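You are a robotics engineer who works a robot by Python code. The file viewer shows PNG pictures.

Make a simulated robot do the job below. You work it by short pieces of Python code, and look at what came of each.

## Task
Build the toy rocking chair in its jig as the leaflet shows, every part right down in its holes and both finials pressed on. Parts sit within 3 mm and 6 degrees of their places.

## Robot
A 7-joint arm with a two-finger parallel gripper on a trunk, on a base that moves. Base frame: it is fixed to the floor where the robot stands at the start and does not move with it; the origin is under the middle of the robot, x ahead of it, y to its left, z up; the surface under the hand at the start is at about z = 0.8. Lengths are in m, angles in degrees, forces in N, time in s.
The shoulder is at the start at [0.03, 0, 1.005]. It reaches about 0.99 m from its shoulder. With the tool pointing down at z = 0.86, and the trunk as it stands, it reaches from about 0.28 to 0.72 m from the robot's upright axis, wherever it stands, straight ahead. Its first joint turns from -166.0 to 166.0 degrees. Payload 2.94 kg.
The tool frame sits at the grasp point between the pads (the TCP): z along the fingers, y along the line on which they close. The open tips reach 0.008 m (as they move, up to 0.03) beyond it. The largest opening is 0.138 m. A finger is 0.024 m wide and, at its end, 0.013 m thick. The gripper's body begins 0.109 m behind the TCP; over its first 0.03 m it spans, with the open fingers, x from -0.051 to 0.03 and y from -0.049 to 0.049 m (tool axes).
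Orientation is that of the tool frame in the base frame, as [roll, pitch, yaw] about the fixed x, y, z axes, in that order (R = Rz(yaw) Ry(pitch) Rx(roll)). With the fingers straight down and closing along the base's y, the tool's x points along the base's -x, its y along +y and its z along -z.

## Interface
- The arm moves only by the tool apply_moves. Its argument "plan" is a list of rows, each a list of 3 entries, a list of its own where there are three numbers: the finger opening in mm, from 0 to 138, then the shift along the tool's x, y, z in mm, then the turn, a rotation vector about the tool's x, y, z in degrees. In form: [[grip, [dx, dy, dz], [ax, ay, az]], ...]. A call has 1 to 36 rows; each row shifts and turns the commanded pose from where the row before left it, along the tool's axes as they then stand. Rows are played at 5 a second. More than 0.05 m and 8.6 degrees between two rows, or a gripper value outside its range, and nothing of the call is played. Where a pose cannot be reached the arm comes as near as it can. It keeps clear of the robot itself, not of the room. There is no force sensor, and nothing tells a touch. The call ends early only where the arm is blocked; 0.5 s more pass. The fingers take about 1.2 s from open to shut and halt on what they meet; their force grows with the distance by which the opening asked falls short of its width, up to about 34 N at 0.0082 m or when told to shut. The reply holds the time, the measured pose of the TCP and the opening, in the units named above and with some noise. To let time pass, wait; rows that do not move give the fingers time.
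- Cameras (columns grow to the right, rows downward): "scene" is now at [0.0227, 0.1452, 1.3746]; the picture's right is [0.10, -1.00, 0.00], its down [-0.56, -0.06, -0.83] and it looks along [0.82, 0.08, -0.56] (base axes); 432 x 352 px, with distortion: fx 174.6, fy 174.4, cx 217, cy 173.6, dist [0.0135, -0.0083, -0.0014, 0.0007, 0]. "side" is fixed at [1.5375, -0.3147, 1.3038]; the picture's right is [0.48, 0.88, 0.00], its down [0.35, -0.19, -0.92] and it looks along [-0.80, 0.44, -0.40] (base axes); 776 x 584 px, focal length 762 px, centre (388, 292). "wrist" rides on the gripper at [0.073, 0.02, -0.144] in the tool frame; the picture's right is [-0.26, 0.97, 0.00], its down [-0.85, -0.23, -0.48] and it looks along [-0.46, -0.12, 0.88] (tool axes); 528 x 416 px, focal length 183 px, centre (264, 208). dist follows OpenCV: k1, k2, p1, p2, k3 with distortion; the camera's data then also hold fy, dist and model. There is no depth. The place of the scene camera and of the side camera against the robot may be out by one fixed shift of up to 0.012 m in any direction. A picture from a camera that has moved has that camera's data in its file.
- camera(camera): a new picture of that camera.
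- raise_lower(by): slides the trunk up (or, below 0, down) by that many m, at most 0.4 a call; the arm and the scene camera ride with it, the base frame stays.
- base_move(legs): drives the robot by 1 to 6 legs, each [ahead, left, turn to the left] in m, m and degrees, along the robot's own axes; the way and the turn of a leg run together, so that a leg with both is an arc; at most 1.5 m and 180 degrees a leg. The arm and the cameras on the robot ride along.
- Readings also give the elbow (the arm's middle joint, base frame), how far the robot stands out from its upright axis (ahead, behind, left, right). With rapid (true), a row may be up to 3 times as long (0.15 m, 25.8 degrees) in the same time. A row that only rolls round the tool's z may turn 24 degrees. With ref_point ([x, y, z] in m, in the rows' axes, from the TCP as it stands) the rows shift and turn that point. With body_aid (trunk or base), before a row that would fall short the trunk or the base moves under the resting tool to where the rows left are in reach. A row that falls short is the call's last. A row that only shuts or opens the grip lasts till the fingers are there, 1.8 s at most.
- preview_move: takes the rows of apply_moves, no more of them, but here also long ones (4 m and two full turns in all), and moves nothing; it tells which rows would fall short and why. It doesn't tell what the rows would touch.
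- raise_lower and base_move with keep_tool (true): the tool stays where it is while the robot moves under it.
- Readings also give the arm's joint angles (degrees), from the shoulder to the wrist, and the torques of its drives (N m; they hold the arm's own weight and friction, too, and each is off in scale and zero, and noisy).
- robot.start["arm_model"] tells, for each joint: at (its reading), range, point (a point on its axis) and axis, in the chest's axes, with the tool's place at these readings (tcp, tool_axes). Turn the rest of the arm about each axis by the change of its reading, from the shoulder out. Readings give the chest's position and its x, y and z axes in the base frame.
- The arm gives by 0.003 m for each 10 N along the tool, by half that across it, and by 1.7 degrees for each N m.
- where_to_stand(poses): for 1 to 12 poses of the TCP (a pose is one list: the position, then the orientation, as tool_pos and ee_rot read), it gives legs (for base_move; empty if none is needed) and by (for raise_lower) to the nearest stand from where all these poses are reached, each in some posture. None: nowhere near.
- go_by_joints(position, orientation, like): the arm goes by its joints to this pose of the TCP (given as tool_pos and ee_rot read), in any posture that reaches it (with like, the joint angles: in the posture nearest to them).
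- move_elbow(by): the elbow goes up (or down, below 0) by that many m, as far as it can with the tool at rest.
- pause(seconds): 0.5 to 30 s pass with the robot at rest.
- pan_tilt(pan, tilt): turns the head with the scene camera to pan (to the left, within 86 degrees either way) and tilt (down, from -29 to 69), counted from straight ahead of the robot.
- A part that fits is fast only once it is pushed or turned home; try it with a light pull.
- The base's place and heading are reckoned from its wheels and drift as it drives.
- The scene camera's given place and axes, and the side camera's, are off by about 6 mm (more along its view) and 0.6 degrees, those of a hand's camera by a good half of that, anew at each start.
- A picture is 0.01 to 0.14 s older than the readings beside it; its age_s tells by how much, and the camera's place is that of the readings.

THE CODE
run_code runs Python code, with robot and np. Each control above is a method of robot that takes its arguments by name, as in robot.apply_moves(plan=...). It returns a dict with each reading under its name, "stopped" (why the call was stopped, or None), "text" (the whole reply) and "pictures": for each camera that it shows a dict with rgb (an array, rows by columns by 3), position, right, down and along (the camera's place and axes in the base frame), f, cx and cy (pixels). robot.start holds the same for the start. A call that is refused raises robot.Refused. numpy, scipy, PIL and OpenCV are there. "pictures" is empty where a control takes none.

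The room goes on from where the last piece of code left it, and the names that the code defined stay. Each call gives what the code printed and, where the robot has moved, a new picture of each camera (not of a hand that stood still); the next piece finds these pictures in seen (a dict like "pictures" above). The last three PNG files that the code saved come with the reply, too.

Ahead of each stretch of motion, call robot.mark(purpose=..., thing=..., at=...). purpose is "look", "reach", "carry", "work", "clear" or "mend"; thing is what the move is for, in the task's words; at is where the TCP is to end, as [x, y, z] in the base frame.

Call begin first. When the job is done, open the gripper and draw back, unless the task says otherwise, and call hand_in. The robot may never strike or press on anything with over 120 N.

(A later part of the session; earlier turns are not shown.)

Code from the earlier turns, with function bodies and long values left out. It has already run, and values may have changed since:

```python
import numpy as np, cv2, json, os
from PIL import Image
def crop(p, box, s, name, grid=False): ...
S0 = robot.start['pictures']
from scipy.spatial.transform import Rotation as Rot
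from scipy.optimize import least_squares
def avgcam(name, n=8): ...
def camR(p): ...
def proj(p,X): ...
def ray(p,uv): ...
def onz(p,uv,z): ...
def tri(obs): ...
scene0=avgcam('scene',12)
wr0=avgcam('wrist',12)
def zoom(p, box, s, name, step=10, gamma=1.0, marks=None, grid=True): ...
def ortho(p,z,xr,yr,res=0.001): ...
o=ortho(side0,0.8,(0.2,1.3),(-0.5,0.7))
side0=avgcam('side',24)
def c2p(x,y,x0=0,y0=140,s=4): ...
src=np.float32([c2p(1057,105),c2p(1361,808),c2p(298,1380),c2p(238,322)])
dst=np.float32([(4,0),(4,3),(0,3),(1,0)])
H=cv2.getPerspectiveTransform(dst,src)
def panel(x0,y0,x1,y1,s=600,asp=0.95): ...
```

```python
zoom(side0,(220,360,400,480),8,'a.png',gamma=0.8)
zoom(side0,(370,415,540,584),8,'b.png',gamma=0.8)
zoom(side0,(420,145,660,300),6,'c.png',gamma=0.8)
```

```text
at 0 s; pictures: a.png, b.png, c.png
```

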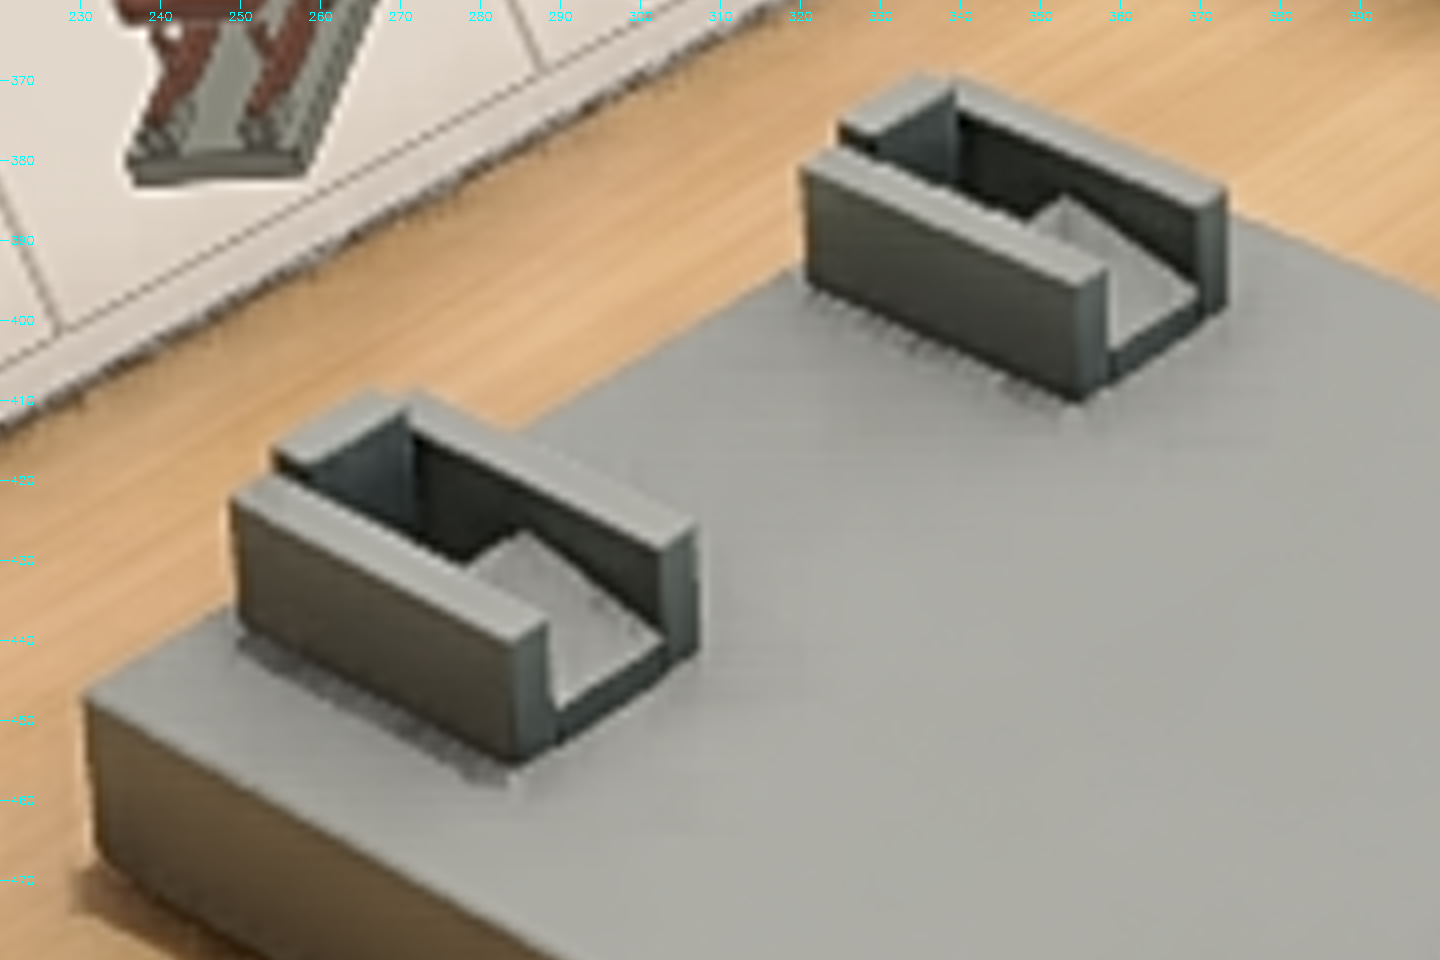

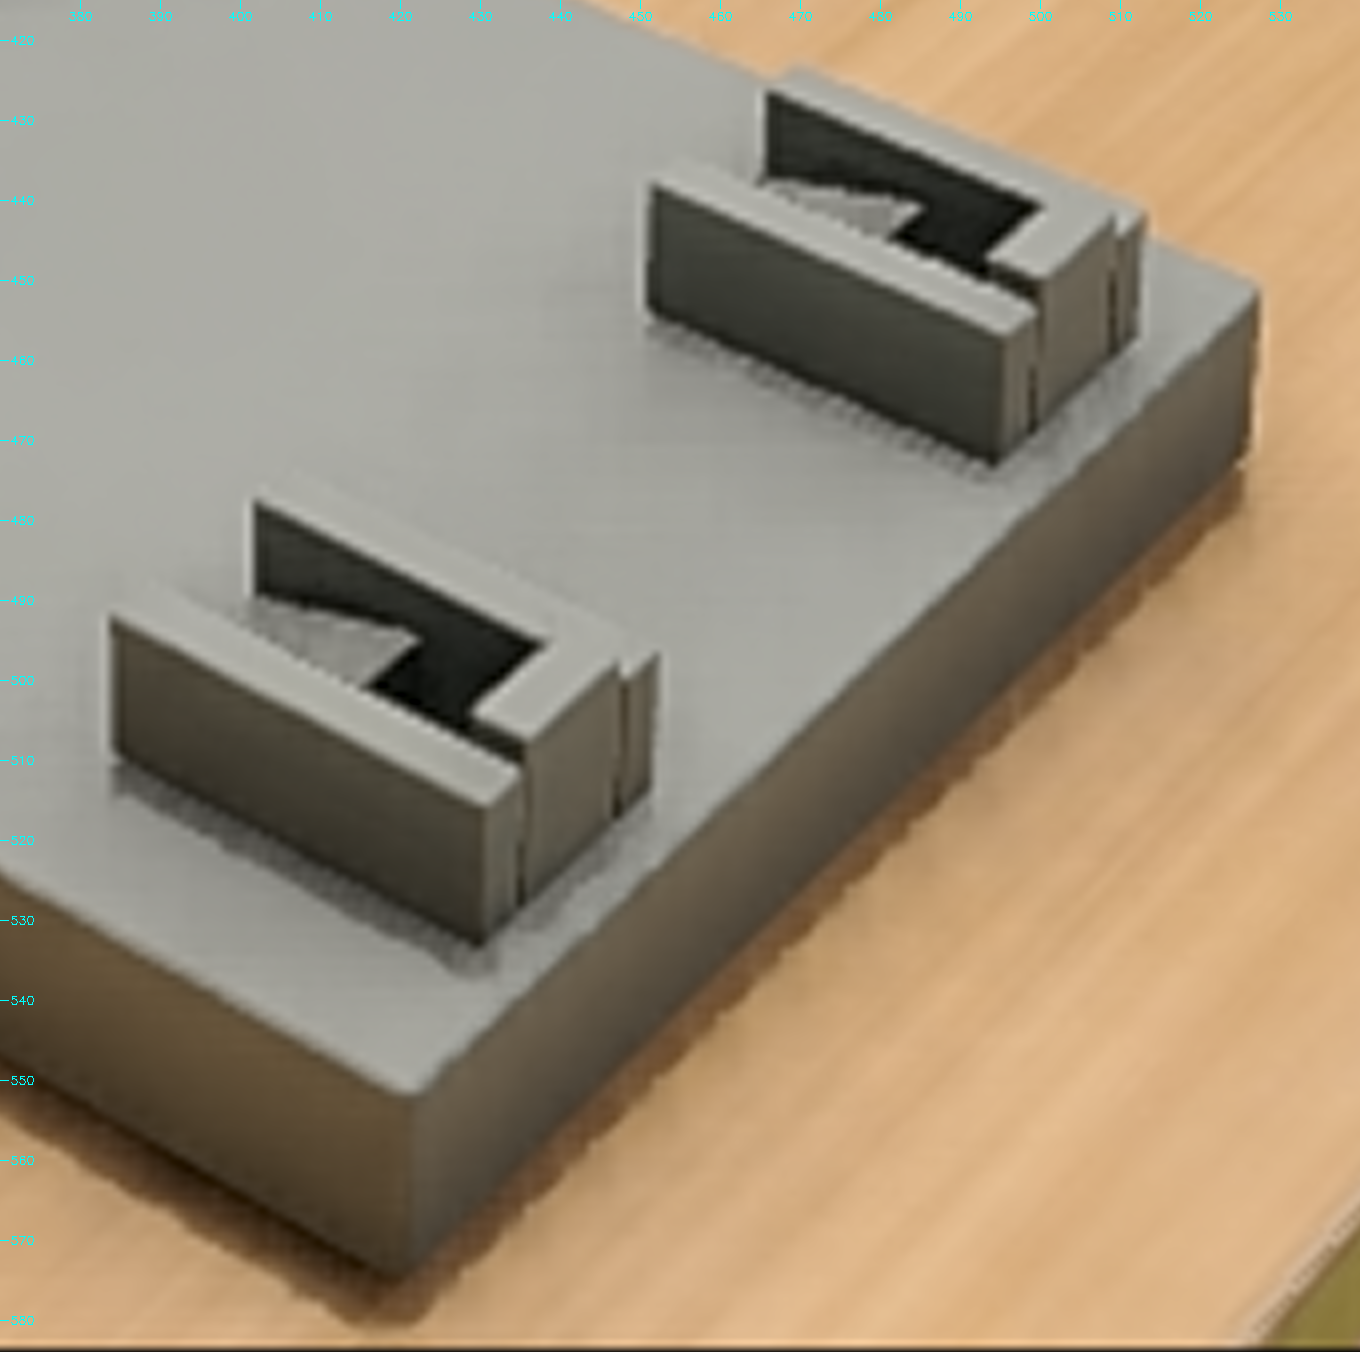

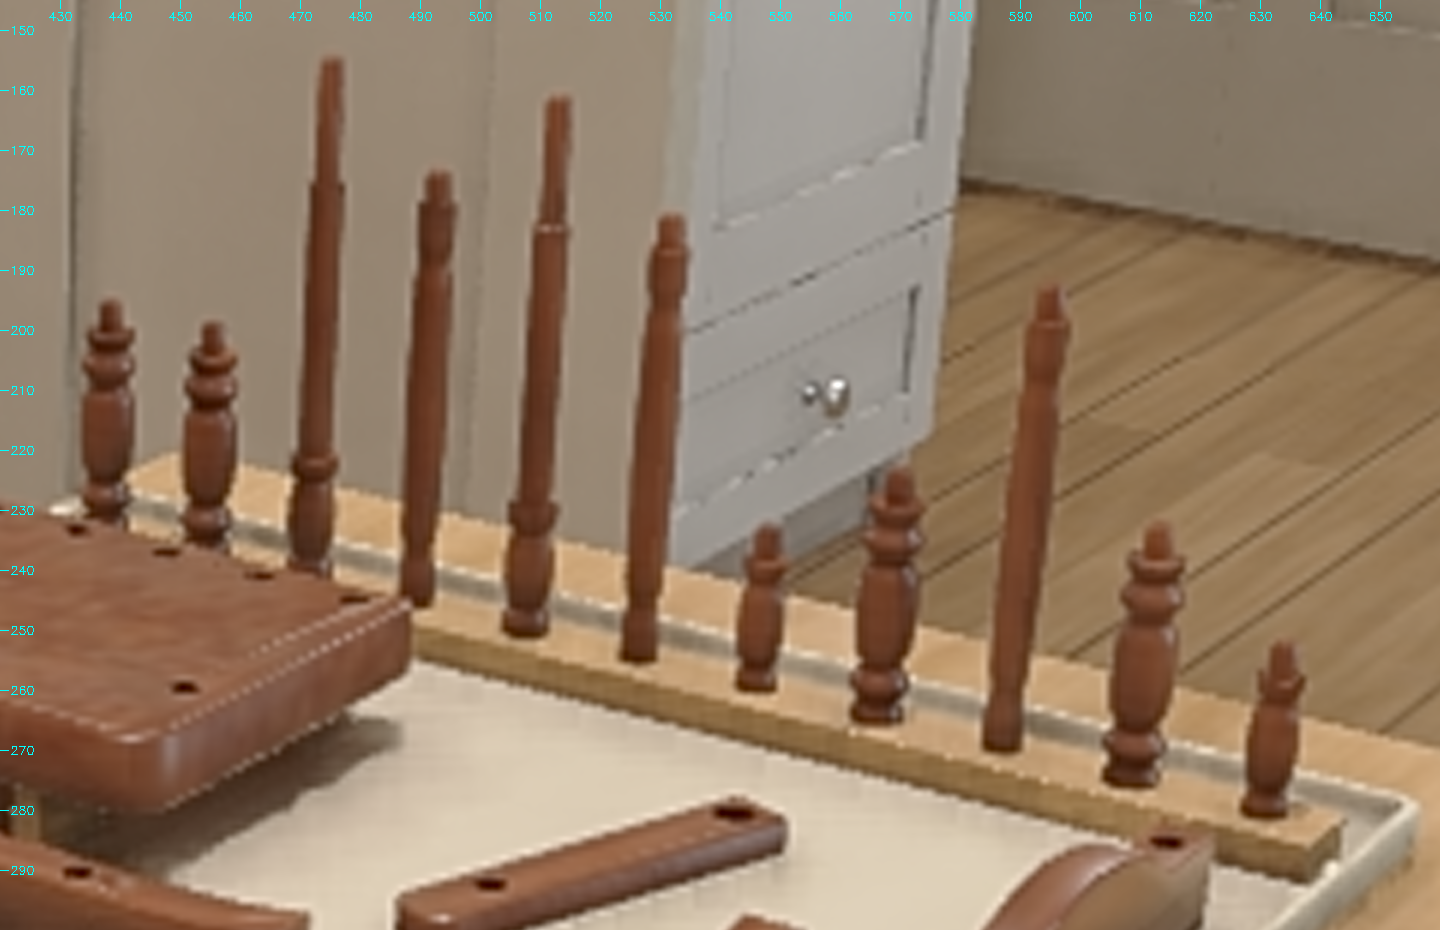

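```python
zoom(side0,(345,220,505,335),9,'a.png',gamma=0.8)
zoom(side0,(425,265,635,405),7,'b.png',gamma=0.8)
zoom(wr0,(260,125,400,305),8,'c.png',gamma=0.8)
```

```text
at 0 s; pictures: a.png, b.png, c.png
```

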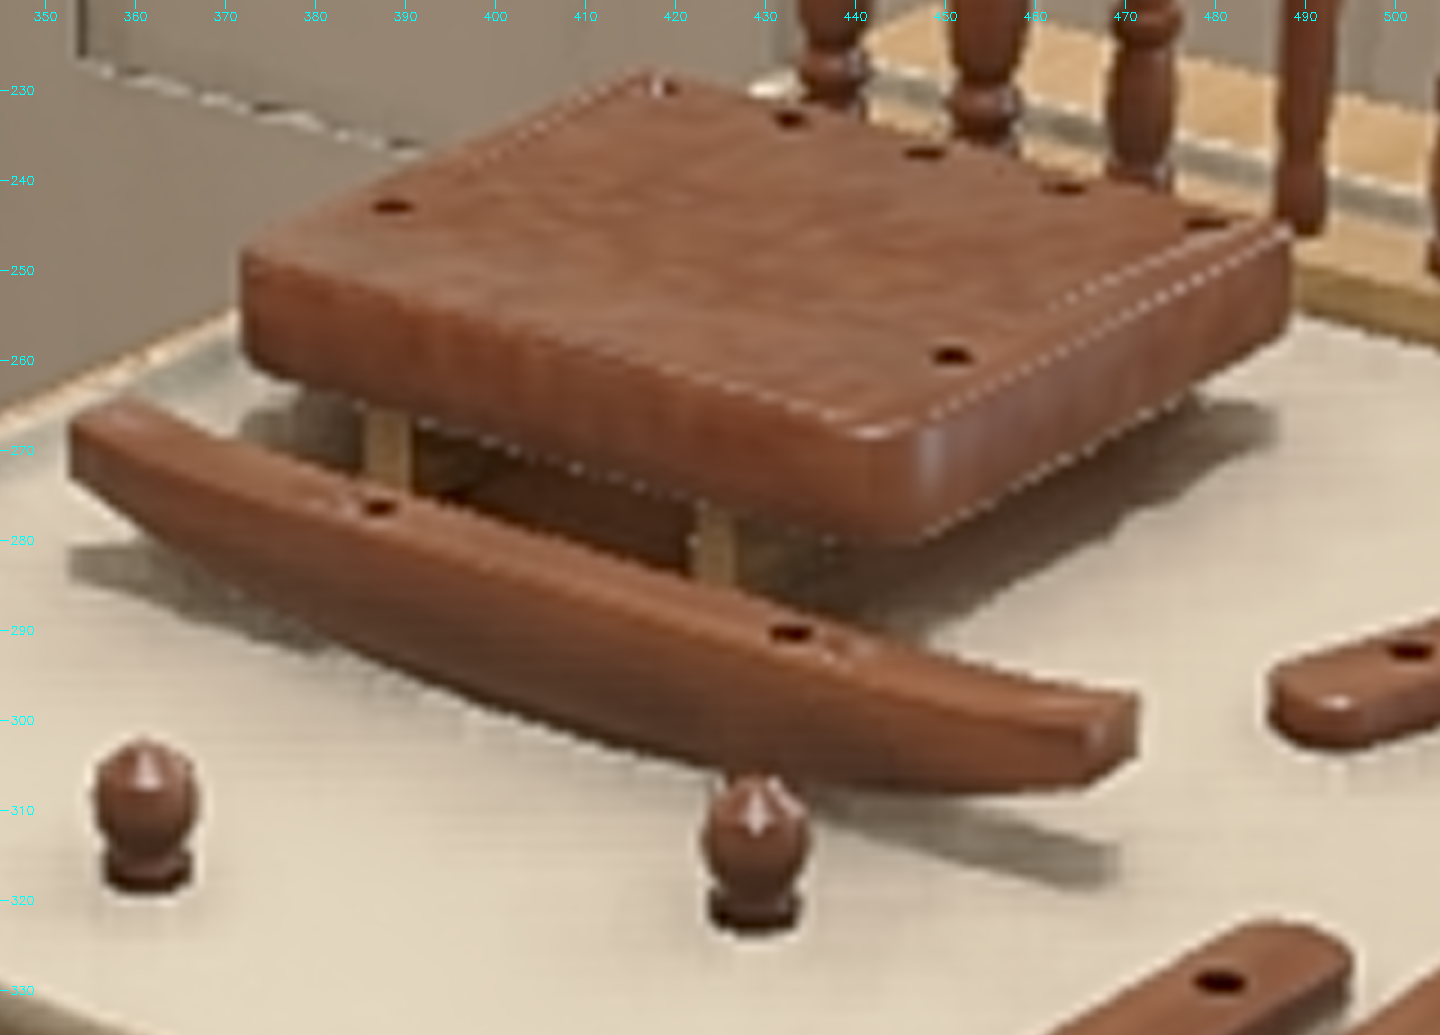

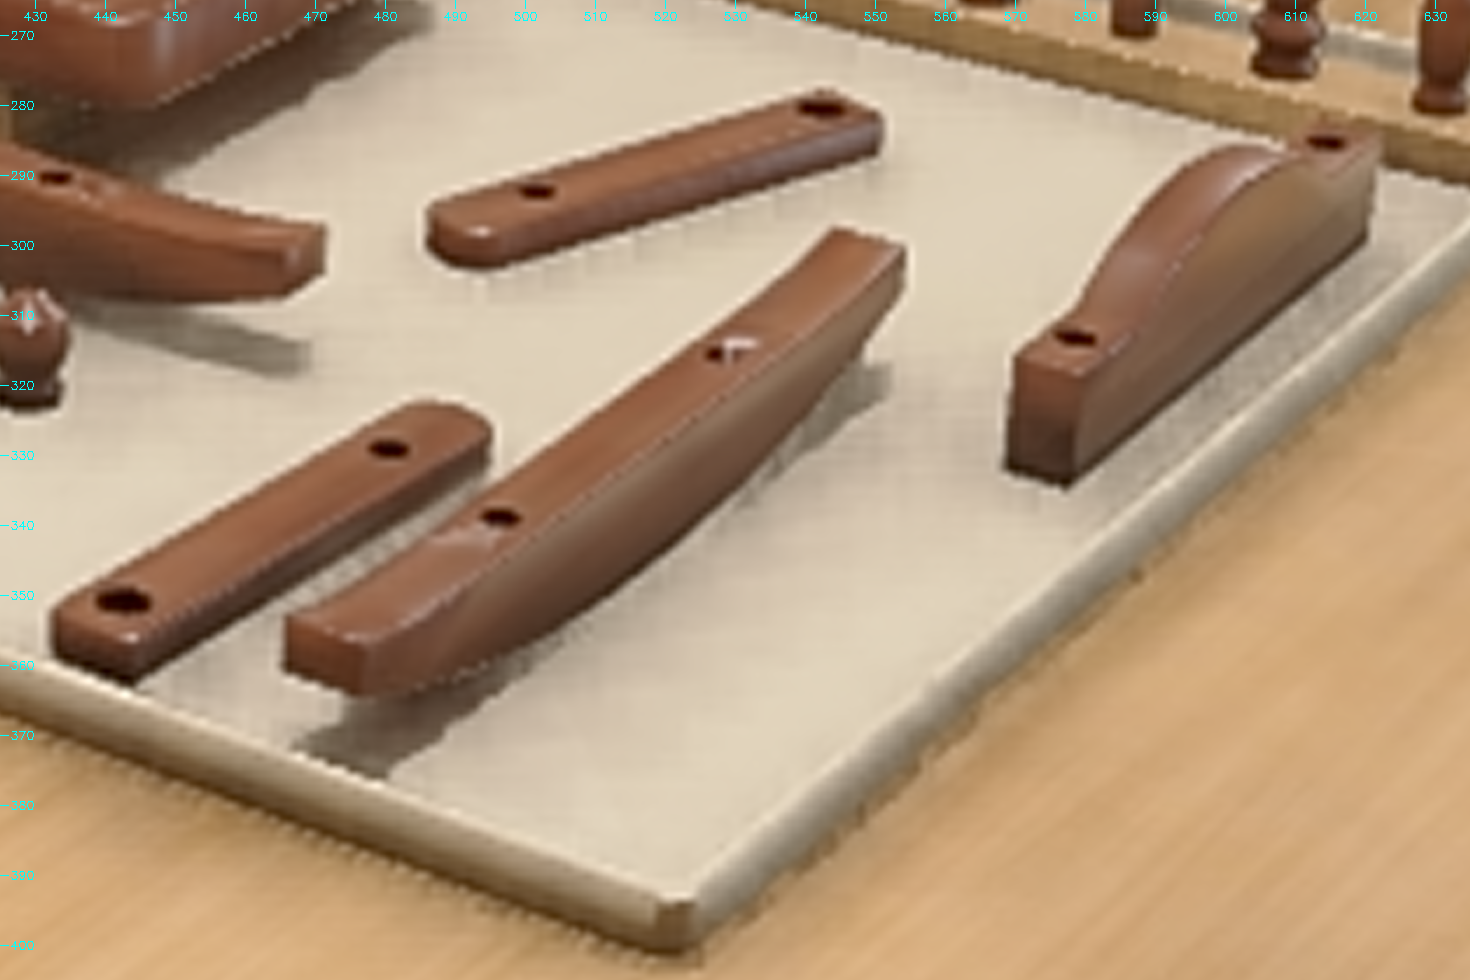

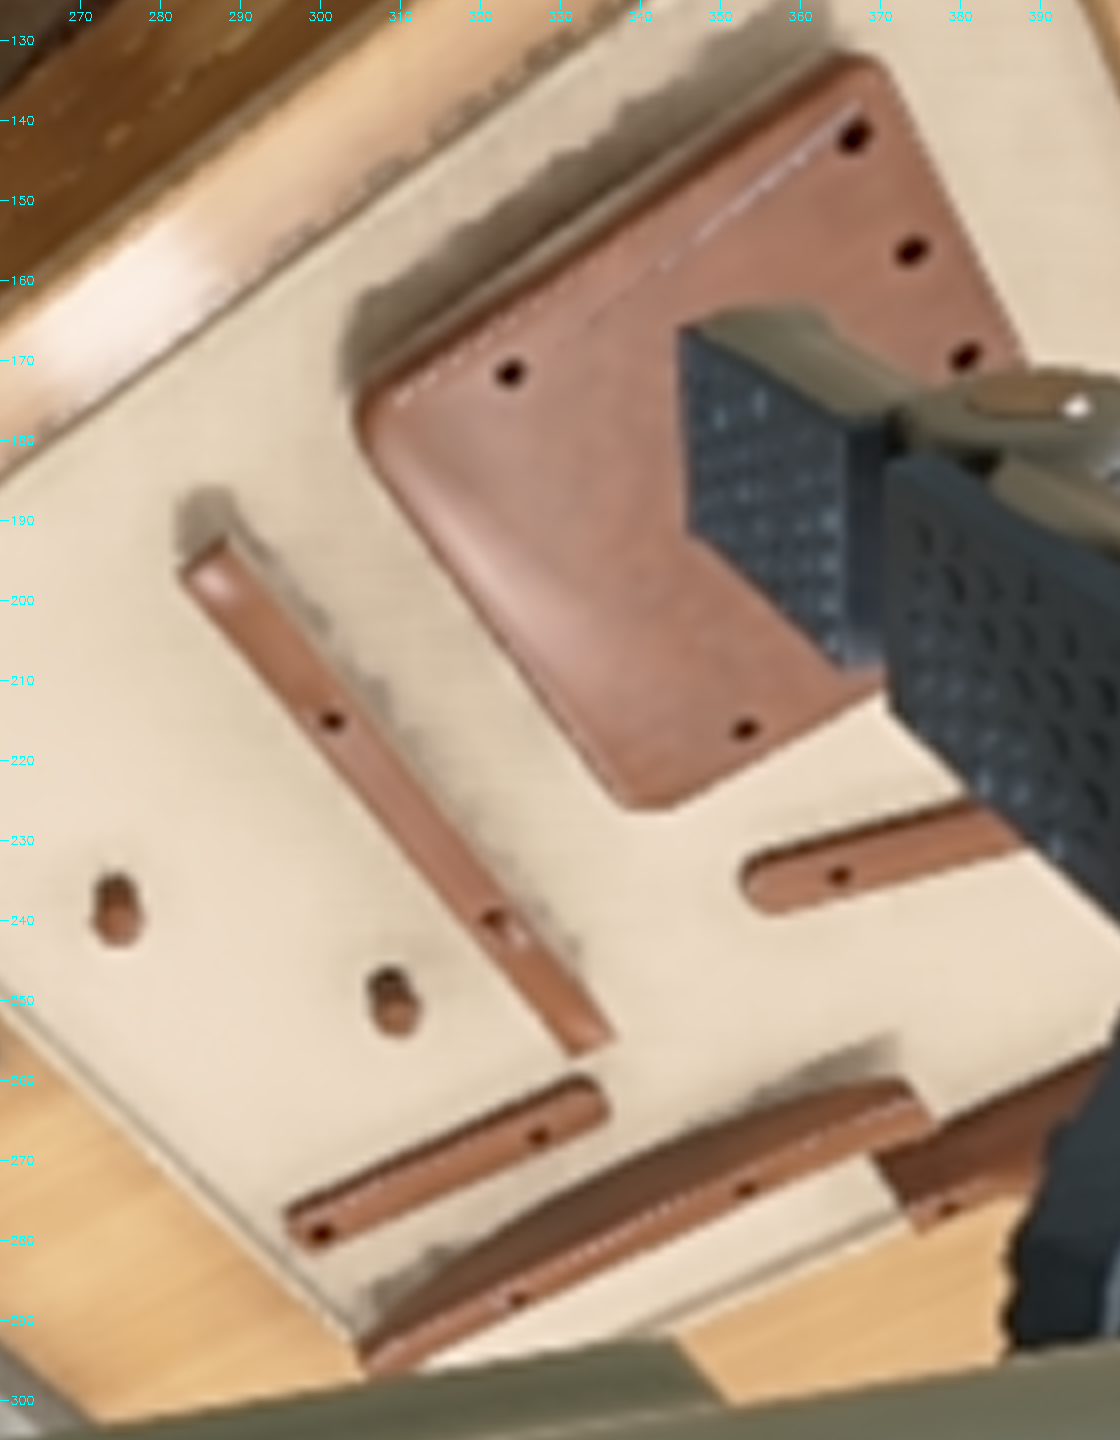

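```python
def fixpp(p):
    if not p.get('ppfix'): p['cx']-=.5; p['cy']-=.5; p['ppfix']=True
    return p
_avg=avgcam
def avgcam(name,n=8): return fixpp(_avg(name,n))
for p in (side0,scene0,wr0): fixpp(p)
def blob(p,uv,r=4,ry=None,ch=0):
    im=p['rgbf'][...,ch]; u,v=uv; ry=ry or r
    for it in range(4):
        x0,x1,y0,y1=int(u-r-1),int(u+r+3),int(v-ry-1),int(v+ry+3)
        w=im[y0:y1,x0:x1]; X,Y=np.meshgrid(np.arange(x0,x1),np.arange(y0,y1))
        rr=np.hypot((X-u)/r,(Y-v)/ry); m=rr<=1
        bg=np.median(w[(rr>.75)&(rr<1.25)]); lo=w[m].min()
        ww=np.clip((bg-0.25*(bg-lo))-w,0,None)*m
        u,v=(ww*X).sum()/ww.sum(),(ww*Y).sum()/ww.sum()
    return np.array([u,v])
def zp(x,y,x0,y0,s): return np.array([x/s+x0,y/s+y0])
A=lambda x,y:zp(x,y,345,220,9); B=lambda x,y:zp(x,y,425,265,7); C=lambda x,y:zp(x,y,260,125,8); D=lambda x,y:zp(x,y,100,130,5)
pts0={
 's_armN':dict(side=A(391,206),wr=C(510,373),sc=D(477,440)),
 's_armF':dict(side=A(952,355),wr=C(744,730),sc=D(446,335)),
 's_b0':dict(wr=C(853,136),sc=D(362,468)),
 's_b1':dict(side=A(789,120),wr=C(910,251),sc=D(357,437)),
 's_b2':dict(side=A(924,152),wr=C(964,357),sc=D(353,408)),
 's_b3':dict(side=A(1063,188),sc=D(350,380)),
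 's_b4':dict(side=A(1205,222),sc=D(346,355)),
 'r1a':dict(side=A(379,507),wr=C(331,721),sc=D(564,373)),
 'r1b':dict(side=A(791,633),wr=C(492,919)),
 'r2a':dict(side=B(499,517),wr=C(515,1300)),
 'r2b':dict(side=B(718,354),wr=C(745,1189)),
 'a1s':dict(side=B(537,191),wr=C(839,876)),
 'a1b':dict(side=B(821,107),sc=D(342,297)),
 'a2s':dict(side=B(389,448),wr=C(539,1136)),
 'a2b':dict(side=B(124,600),wr=C(321,1233)),
 'c_a':dict(side=B(1075,337),wr=C(949,1210)),
}
cams0=dict(side=side0,wr=wr0,sc=scene0)
for k,o in pts0.items():
    for c in o:
        if (k,c) not in (('r2b','side'),('r2a','wr'),('r1b','wr'),('c_a','wr'),('r2b','wr')): o[c]=blob(cams0[c],o[c],*( (4.5,2.5) if c=='side' else (3,3) if c=='wr' else (2,2)))
    X,r=tri([(cams0[c],uv) for c,uv in o.items()]); print(k,X.round(4),r)
```

```text
s_armN [0.4568 0.2767 0.8591] [array([ 0.71, -1.84]), array([-4.53,  4.21]), array([-2.28,  1.55])]
s_armF [0.5733 0.3276 0.8582] [array([ 0.54, -1.61]), array([-4.09,  3.13]), array([-2.01,  1.18])]
s_b0 [0.4041 0.3403 0.8964] [array([-4.54,  0.05]), array([-1.59, -0.91])]
s_b1 [0.4516 0.369  0.8605] [array([-0.87, -1.35]), array([-4.61,  4.47]), array([-2.55,  1.06])]
s_b2 [0.4804 0.3806 0.8598] [array([ 0.1 , -1.94]), array([-5.22,  3.97]), array([-2.3 ,  1.13])]
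s_b3 [0.5177 0.3874 0.8589] [array([-0.41,  0.32]), array([-0.16, -0.14])]
s_b4 [0.5472 0.3992 0.8592] [array([-0.36,  0.29]), array([-0.13, -0.12])]
r1a [0.5525 0.2217 0.841 ] [array([ 0.65, -0.99]), array([-3.29,  3.15]), array([-1.91,  1.32])]
r1b [0.6292 0.2635 0.8383] [array([ 1.91, -0.94]), array([-1.33, -0.44])]
r2a [0.8079 0.2516 0.8373] [array([ 1.92, -1.16]), array([-1.02, -0.5 ])]
r2b [0.7698 0.3341 0.8378] [array([ 2.02, -1.52]), array([-1.35, -0.67])]
a1s [0.6549 0.3743 0.8213] [array([ 1.87, -1.37]), array([-1.55, -0.58])]
a1b [0.6582 0.4469 0.824 ] [array([-1.16,  0.99]), array([-0.35, -0.36])]
a2s [0.746  0.271  0.8205] [array([ 2.35, -1.36]), array([-1.37, -0.58])]
a2b [0.7757 0.1883 0.8199] [array([ 2.47, -1.05]), array([-1.19, -0.45])]
c_a [0.7989 0.4027 0.8381] [array([ 1.7 , -1.55]), array([-1.28, -0.68])]
at 0 s; pictures: none, as the robot has not moved
```

```python
zoom(wr0,(0,0,528,416),2.5,'a.png',step=40,gamma=0.7)
zoom(scene0,(0,0,432,352),3,'b.png',step=40,gamma=0.55)
zoom(side0,(0,0,400,240),3.5,'c.png',step=20,gamma=0.8)
for nm,uv in dict(cornerNL=(461,12),e1=(190,196),e2=(300,120),cornerFL=(506,251)).items(): print(nm,onz(wr0,uv,0.803).round(3))
for nm,uv in dict(NL=D(60,680),NR=D(1232,368),FL=D(150,197),FR=D(868,86)).items(): print(nm,onz(scene0,uv,0.803).round(3))
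for nm,uv in dict(w1=(168,100),w2=(238,80)).items(): print(nm,onz(wr0,uv,0.05).round(3))
print('leaf top', tri([(side0,(260,144)),(scene0,D(835,162))]))
print('leaf bottom', onz(side0,(345,346),0.805), onz(side0,(69,496),0.805))
```

```text
cornerNL [0.272 0.534 0.803]
e1 [ 0.449 -0.013  0.803]
e2 [0.356 0.267 0.803]
cornerFL [0.839 0.77  0.803]
NL [0.288 0.513 0.803]
NR [ 0.666 -0.391  0.803]
FL [0.845 0.746 0.803]
FR [ 1.237 -0.16   0.803]
w1 [ 0.142 -0.284  0.05 ]
w2 [0.157 0.111 0.05 ]
leaf top (array([0.54635646, 0.0258052 , 1.07125683]), [array([-0.4 ,  0.07]), array([-0.16, -0.05])])
leaf bottom [0.6753327  0.08645456 0.805     ] [ 0.83570374 -0.29990188  0.805     ]
at 0 s; pictures: a.png, b.png, c.png
```

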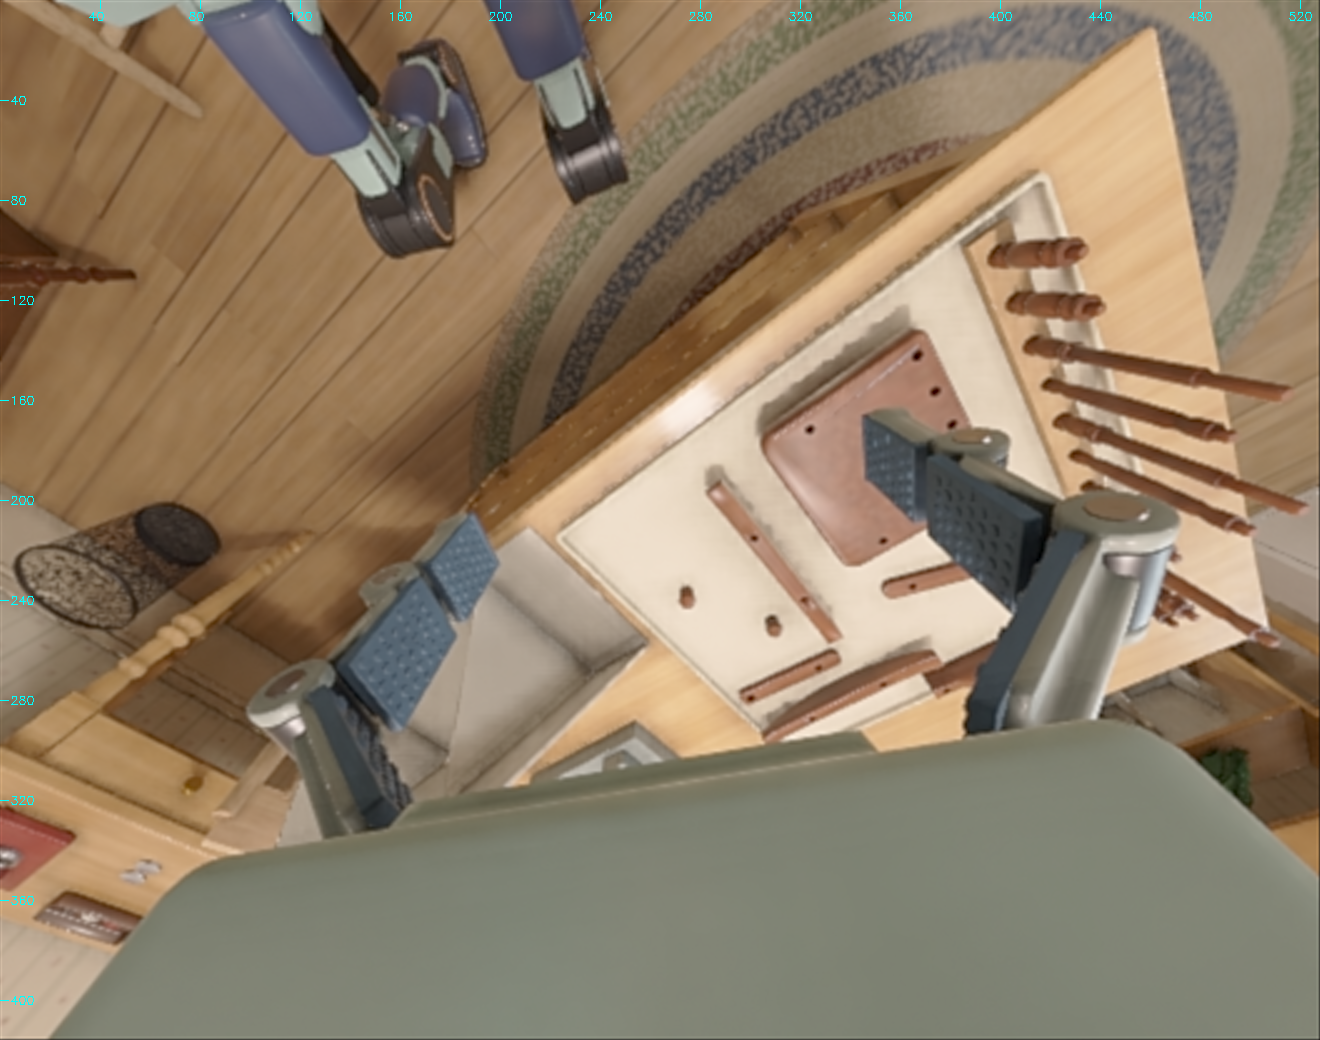

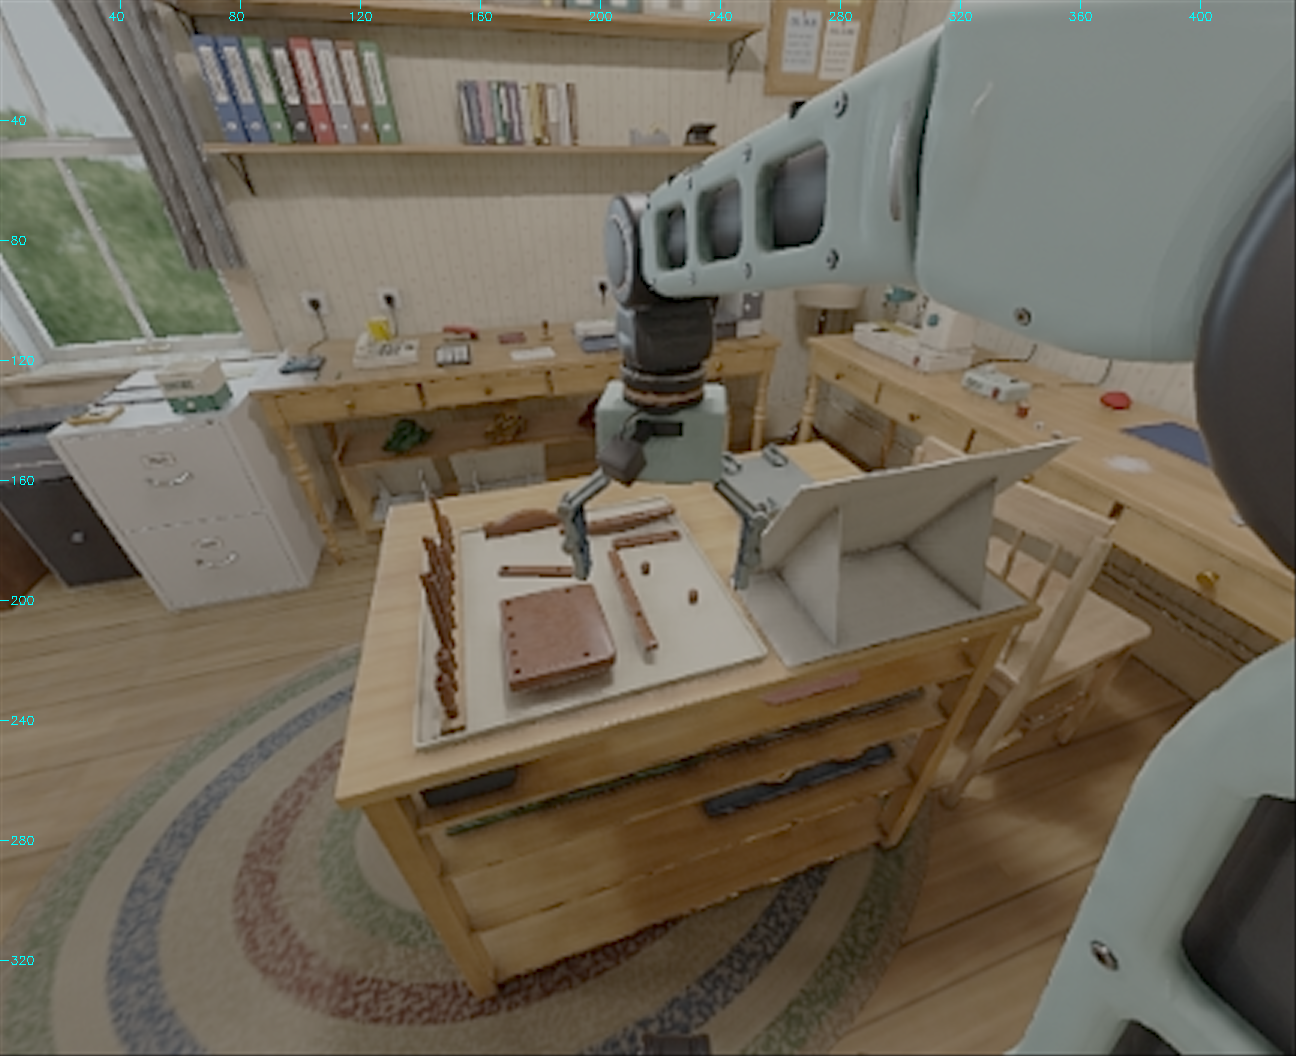

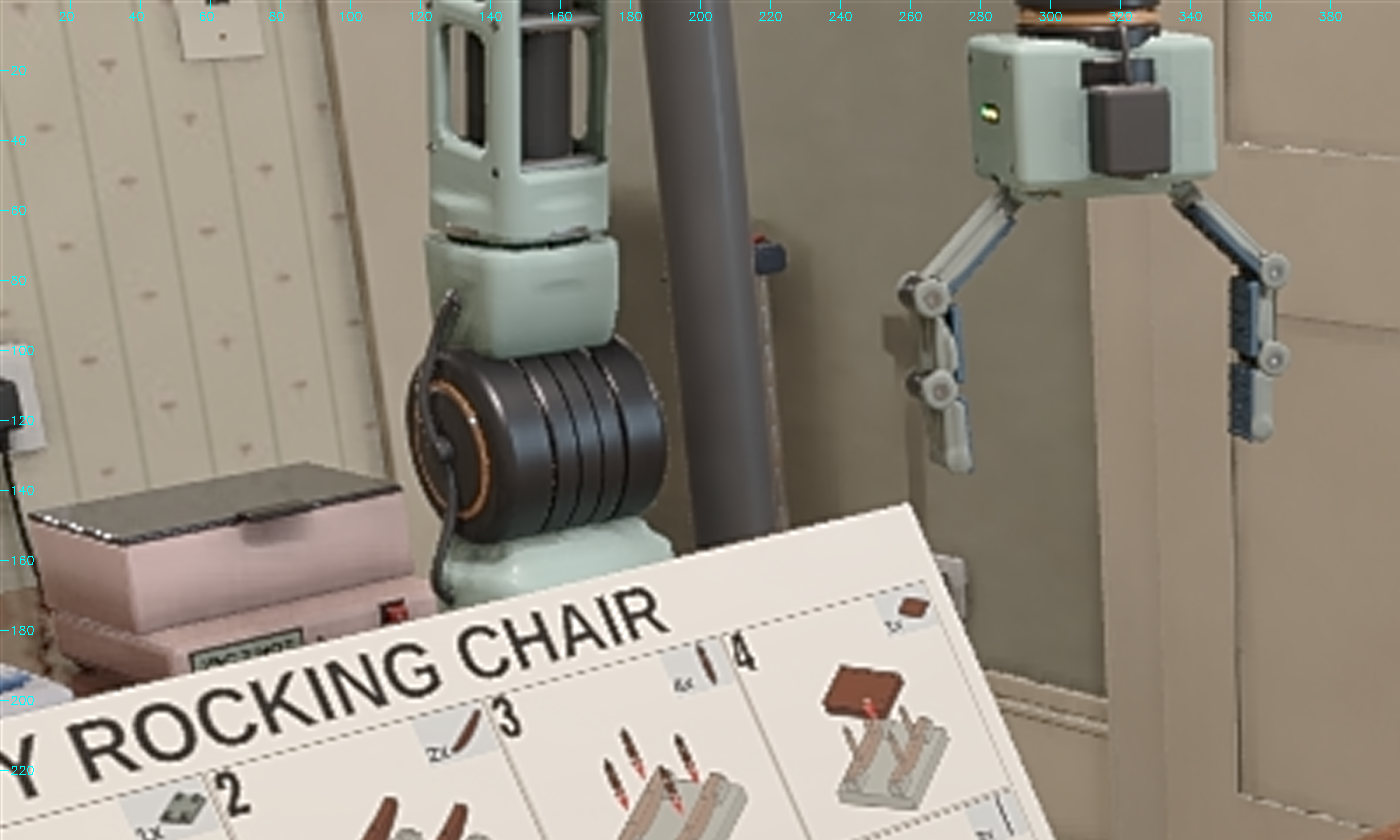

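```python
def adj(p,d):
    q={k:v for k,v in p.items() if k!='all'}
    R=Rot.from_rotvec(d[3:]).as_matrix()@camR(p)
    q['position']=p['position']+d[:3]; q['right'],q['down'],q['along']=R.T
    return q
Z=lambda x,y:zp(x,y,420,145,6)
extra={'p2':dict(side=Z(333,59),wr=zp(1262,430,200,50,4)),
       'p3':dict(side=Z(440,173),wr=zp(1172,493,200,50,4)),
       'p4':dict(side=Z(559,98),wr=zp(1285,612,200,50,4)),
       'p5':dict(side=Z(673,215),wr=zp(1203,647,200,50,4)),
       'p8':dict(side=Z(1050,286),wr=zp(1238,826,200,50,4)),
       'p0':dict(side=Z(112,301),wr=zp(930,200,200,50,4)),
       'p1':dict(side=Z(213,323),wr=zp(957,292,200,50,4)),
       'leaf':dict(side=np.array([260,144.]),sc=D(835,162))}
allp={**pts0,**extra}; keys=list(allp)
X0=np.array([tri([(cams0[c],uv) for c,uv in allp[k].items()])[0] for k in keys])
def res(x):
    sh=x[18:21]
    cs=dict(side=adj(side0,x[:6]+np.r_[sh,0,0,0]),sc=adj(scene0,x[6:12]+np.r_[sh,0,0,0]),wr=adj(wr0,x[12:18]))
    X=x[21:].reshape(-1,3); r=[]
    for k,P in zip(keys,X):
        for c,uv in allp[k].items(): r+=list((proj(cs[c],P)-uv)/(0.3 if k in pts0 else 0.8))
    sg=np.r_[[.004]*3,[.006]*3]
    r+=list(x[:6]/sg)+list(x[6:12]/sg)+list(x[12:18]/sg/.55)+list(sh/.005)
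    return np.array(r)
s=least_squares(res,np.r_[np.zeros(21),X0.ravel()],x_scale=1e-3)
print(s.cost, (s.x[:21]*1000).round(1))
sh=s.x[18:21]; sideA=adj(side0,s.x[:6]+np.r_[sh,0,0,0]); scA=adj(scene0,s.x[6:12]+np.r_[sh,0,0,0]); wrA=adj(wr0,s.x[12:18])
PT=dict(zip(keys,s.x[21:].reshape(-1,3)))
for k in keys: print(k,PT[k].round(4))
print(np.round(res(s.x)[:-21],1))
d=lambda a,b:np.linalg.norm(PT[a]-PT[b])*1000
print(d('r1a','r1b'),d('r2a','r2b'),d('a1s','a1b'),d('a2s','a2b'),d('s_armN','s_armF'),d('s_b0','s_b4'),d('s_armF','s_b4'))
```

```text
16.336062488538854 [-0.2  1.7  0.8 -1.1 -0.1 -1.1 -4.   2.5 -0.4  7.9  3.2  2.   1.3 -1.3
 -0.1 -1.4  0.3 -0.9 -6.7  6.6  0.6]
s_armN [0.4524 0.2839 0.8575]
s_armF [0.569  0.3345 0.8572]
s_b0 [0.4177 0.3628 0.8598]
s_b1 [0.4479 0.377  0.8586]
s_b2 [0.4766 0.3884 0.858 ]
s_b3 [0.5057 0.4012 0.8574]
s_b4 [0.5353 0.4131 0.8576]
r1a [0.5475 0.2286 0.8408]
r1b [0.6298 0.2642 0.8416]
r2a [0.8076 0.2523 0.8407]
r2b [0.7701 0.3339 0.8409]
a1s [0.6559 0.3741 0.8242]
a1b [0.6469 0.4622 0.8228]
a2s [0.746  0.2711 0.8239]
a2b [0.7749 0.1893 0.8237]
c_a [0.7993 0.402  0.841 ]
p2 [0.4422 0.4638 0.9878]
p3 [0.4754 0.4794 0.9586]
p4 [0.5108 0.4936 0.9871]
p5 [0.5454 0.5092 0.9588]
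p8 [0.6499 0.5533 0.9588]
p0 [0.3723 0.4331 0.8997]
p1 [0.4068 0.4477 0.8995]
leaf [0.532  0.0382 1.0704]
[ 1.  -0.5 -1.1  0.1 -0.1  0.9  0.5 -0.4 -0.5 -0.2  0.4  0.4 -0.1 -0.
 -0.3 -0.2 -2.1  1.4  1.9  0.6 -0.5 -0.8  0.8 -0.5 -0.8 -0.4  0.3 -0.1
  0.1 -0.1  0.3  0.2  0.2 -0.1  0.4  0.4 -0.1  0.   0.3  0.1  0.2  0.2
 -0.4  0.2  0.6  0.2 -0.4  0.3  1.   0.3  0.2 -0.2 -0.4 -0.2  0.3 -0.2
 -0.4 -0.2 -0.3  0.3 -1.  -1.   0.3 -0.2 -0.6 -0.2  0.  -0.  -0.  -0.
  0.  -0.  -0.1 -0.   0.4 -0.5 -0.2 -0.2 -0.1  0.1  0.   0.   0.1 -0.1
 -0.1 -0.  -0.1  0.2  0.1  0.1 -0.   0.1  0.1  0.  -0.2  0.2  0.1  0.1
 -0.3  0.2  0.2  0.1  0.  -0.   0.1  0. ]
89.71262407797005 89.79563420500342 88.5573190257429 86.83135738005474 127.15372644588669 127.93150123051342 85.5318023543976
at 0 s; pictures: none, as the robot has not moved
```

```python
Ja=lambda x,y:zp(x,y,220,360,8); Jb=lambda x,y:zp(x,y,370,415,8)
# params: cx,cy,yaw,L,W,H,s(half spacing),wi,wo,a0,a1,hw,e0,he,we
jobs=[]
def J(f,uv): jobs.append((f,uv))
J(lambda q:(-q['L'],-q['W'],q['H']),Ja(84,697)); J(lambda q:(-q['L'],-q['W'],0),Ja(95,860))
J(lambda q:(q['L'],-q['W'],q['H']),Jb(413,1096)); J(lambda q:(q['L'],-q['W'],0),Jb(410,1275))
J(lambda q:(q['L'],q['W'],q['H']),Jb(1258,288)); J(lambda q:(q['L'],q['W'],0),Jb(1250,455))
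def PK(sn,st,a,w,sw,h,uv): J(lambda q:(sn*q[a],st*q['s']+sw*q[w],q['H']+(q[h] if h else 0)),uv)
for st,L in ((-1,[(231,497),(513,644),(516,766),(548,624),(661,547),(696,526),(698,655),(273,450),(305,466),(408,408)]),(1,[(803,169),(1076,289),(1077,403),(1107,271),(1197,208),(1227,190),(1228,308),(838,124),(868,137),(955,88)])):
    for sp,uv in zip([('a1','wo',-1,'hw'),('a0','wo',-1,'hw'),('a0','wo',-1,0),('a0','wi',-1,'hw'),('a0','wi',1,'hw'),('a0','wo',1,'hw'),('a0','wo',1,0),('a1','we',-1,'he'),('e0','we',-1,'he'),('e0','we',1,'he')],L): PK(-1,st,*sp,Ja(*uv))
for st,L in ((-1,[(110,617),(114,762),(484,808),(483,945),(520,775),(254,499),(659,653),(472,712),(524,738),(620,660)]),(1,[(650,183),(648,315),(1003,337),(998,465),(1036,312),(765,91),(1145,214),(988,257),(1042,278),(1115,215)])):
    for sp,uv in zip([('a0','wo',-1,'hw'),('a0','wo',-1,0),('a1','wo',-1,'hw'),('a1','wo',-1,0),('a1','wi',-1,'hw'),('a0','wi',1,'hw'),('a1','wo',1,'hw'),('e0','we',-1,'he'),('a1','we',-1,'he'),('a1','we',1,'he')],L): PK(1,st,*sp,Jb(*uv))
names='cx cy yaw L W H s wi wo a0 a1 hw e0 he we'.split()
def jigX(x,zt):
    q=dict(zip(names,x)); R=Rot.from_euler('z',q['yaw']).as_matrix()
    return np.array([f(q) for f,uv in jobs])@R.T+[q['cx'],q['cy'],zt]
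juv=np.array([uv for f,uv in jobs])
for zt in (0.805,0.81):
    sj=least_squares(lambda x:(proj(sideA,jigX(x,zt))-juv).ravel(),[.93,0,.4,.13,.09,.025,.05,.008,.014,.07,.12,.02,.11,.024,.008],x_scale=1e-3)
    print(zt,np.sqrt(np.mean(sj.fun**2)),{k:round(v*1000,1) for k,v in zip(names,sj.x)},np.degrees(sj.x[2]))
def hgt(p,XY,uv):
    d=ray(p,uv); t=((np.array(XY[:2])-p['position'][:2])@d[:2])/(d[:2]@d[:2]); return p['position'][2]+t*d[2]
print('finial bases',onz(sideA,A(147,874),.813),onz(sideA,A(755,915),.813))
print('finial tri',tri([(sideA,A(147,800)),(wrA,C(119,918))]),tri([(sideA,A(756,840)),(wrA,C(396,1010))]))
print('tray corner',tri([(sideA,B(676,905)),(scA,D(607,177))]), tri([(sideA,Z(1412,800)),(scA,D(165,225))]))
print('rack bases', [round(hgt(sideA,PT[k],uv),4) for k,uv in (('p4',Z(526,628)),('p5',Z(640,655)),('p8',Z(1003,744)))])
am=robot.start['arm_model']
AX=np.array(am['axis']); AX/=np.linalg.norm(AX,axis=1)[:,None]; AP=np.array(am['point']); Q0=np.array(am['at']); RNG=np.array(am['range'])
T0=np.eye(4); T0[:3,:3]=np.array(am['tool_axes']).T; T0[:3,3]=am['tcp']
def fk(q,full=False):
    T=np.eye(4); pts=[]
    for i in range(7):
        pts.append(T[:3,:3]@AP[i]+T[:3,3])
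        R=Rot.from_rotvec(AX[i]*np.radians(q[i]-Q0[i])).as_matrix(); M=np.eye(4); M[:3,:3]=R; M[:3,3]=AP[i]-R@AP[i]; T=T@M
    return (T@T0,np.array(pts)) if full else T@T0
T,p=fk(np.zeros(7),True); print(T.round(3),p.round(4))
```

```text
0.805 0.36918529807638856 {'cx': np.float64(938.9), 'cy': np.float64(4.8), 'yaw': np.float64(398.9), 'L': np.float64(125.3), 'W': np.float64(94.4), 'H': np.float64(27.2), 's': np.float64(55.3), 'wi': np.float64(10.3), 'wo': np.float64(16.8), 'a0': np.float64(65.9), 'a1': np.float64(118.7), 'hw': np.float64(20.3), 'e0': np.float64(111.6), 'he': np.float64(24.5), 'we': np.float64(9.1)} 22.856605926224756
0.81 0.36918529807638284 {'cx': np.float64(944.8), 'cy': np.float64(1.6), 'yaw': np.float64(398.9), 'L': np.float64(124.1), 'W': np.float64(93.4), 'H': np.float64(26.9), 's': np.float64(54.7), 'wi': np.float64(10.2), 'wo': np.float64(16.6), 'a0': np.float64(65.3), 'a1': np.float64(117.5), 'hw': np.float64(20.0), 'e0': np.float64(110.5), 'he': np.float64(24.2), 'we': np.float64(9.0)} 22.85660593503558
finial bases [0.60948297 0.15093299 0.813     ] [0.67128033 0.23134655 0.813     ]
finial tri (array([0.6103552 , 0.15138059, 0.82694247]), [array([ 0.4 , -0.08]), array([-0.23, -0.05])]) (array([0.6717642 , 0.23111437, 0.82693905]), [array([ 0.12, -0.05]), array([-0.07, -0.02])])
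tray corner (array([0.90593293, 0.21955343, 0.81724425]), [array([-0.28,  0.17]), array([-0.05, -0.04])]) (array([0.71630537, 0.66162165, 0.83033909]), [array([ 8.4 , -9.96]), array([2.7 , 3.14])])
rack bases [np.float64(0.8264), np.float64(0.8265), np.float64(0.8269)]
[[ 1.     0.    -0.     0.03 ]
 [-0.     1.    -0.     0.   ]
 [ 0.     0.     1.     0.982]
 [ 0.     0.     0.     1.   ]] [[ 3.000e-02  0.000e+00 -1.400e-01]
 [ 3.000e-02  0.000e+00 -0.000e+00]
 [ 3.000e-02  0.000e+00  1.080e-01]
 [ 6.420e-02 -0.000e+00  3.600e-01]
 [ 3.000e-02 -0.000e+00  4.721e-01]
 [ 3.000e-02  1.000e-04  7.100e-01]
 [ 3.000e-02  1.000e-04  7.800e-01]]
at 0 s; pictures: none, as the robot has not moved
```

```python
TH=np.radians(22.86); nv=np.array([np.cos(TH),np.sin(TH),0]); tv=np.array([-np.sin(TH),np.cos(TH),0]); zv=np.array([0,0,1.])
def nt(P): return np.array([P@nv,P@tv,P[2]])
def W(n,t,z): return n*nv+t*tv+z*zv
def toolR(head,tilt=0):
    # head: direction (deg, base frame) in which the tool's -x points; tilt>0: fingers lean out along head
    return (Rot.from_euler('z',head,degrees=True)*Rot.from_euler('y',-tilt,degrees=True)).as_matrix()@np.diag([-1.,1,-1])
def eul(R): return Rot.from_matrix(R).as_euler('xyz',degrees=True)
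for k in keys: print(k,nt(PT[k]).round(4))
JC=np.array([.942,.003,.8075]); print(nt(JC))
def pose(P,R): return [float(v) for v in np.r_[P,eul(R)]]
for tilt in (0,15,30):
    ps=[pose(JC+0.045*nv-0.055*tv+0.09*zv,toolR(23,tilt)),pose(JC+0.045*nv-0.055*tv+0.3*zv,toolR(23,tilt)),pose(W(.89,.257,.87),toolR(40,tilt)),pose(W(.51,.257,.87),toolR(23,0))]
    for sub in (ps,ps[:2],ps[2:]):
        r=robot.where_to_stand(poses=sub); print(tilt,r['text'])
```

```text
s_armN [0.5271 0.0859 0.8575]
s_armF [0.6543 0.0872 0.8572]
s_b0 [0.5258 0.172  0.8598]
s_b1 [0.5591 0.1734 0.8586]
s_b2 [0.59   0.1728 0.858 ]
s_b3 [0.6219 0.1733 0.8574]
s_b4 [0.6537 0.1727 0.8576]
r1a [ 0.5933 -0.0021  0.8408]
r1b [ 0.683  -0.0012  0.8416]
r2a [ 0.8422 -0.0813  0.8407]
r2b [0.8393 0.0085 0.8409]
a1s [0.7498 0.0899 0.8242]
a1b [0.7756 0.1746 0.8228]
a2s [ 0.7927 -0.04    0.8239]
a2b [ 0.7876 -0.1266  0.8237]
c_a [0.8927 0.0599 0.841 ]
p2 [0.5877 0.2556 0.9878]
p3 [0.6244 0.2571 0.9586]
p4 [0.6624 0.2564 0.9871]
p5 [0.7003 0.2573 0.9588]
p8 [0.8138 0.2574 0.9588]
p0 [0.5113 0.2545 0.8997]
p1 [0.5488 0.2545 0.8995]
leaf [ 0.505  -0.1714  1.0704]
[ 0.86917779 -0.36318449  0.8075    ]
0 legs: None
by: None
0 legs: None
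by: None
0 legs: [[0.3, 0.9, 0.0]]
by: 0.0
15 legs: None
by: None
15 legs: [[0.3, -0.3, 0.0]]
by: 0.2
15 legs: [[0.075, 0.225, 0.0]]
by: 0.1
30 legs: [[0.225, -0.075, 0.0]]
by: 0.1
30 legs: [[0.3, -0.3, 0.0]]
by: 0.2
30 legs: [[0.075, 0.225, 0.0]]
by: 0.1
at 0 s; pictures: scene, wrist, side
```

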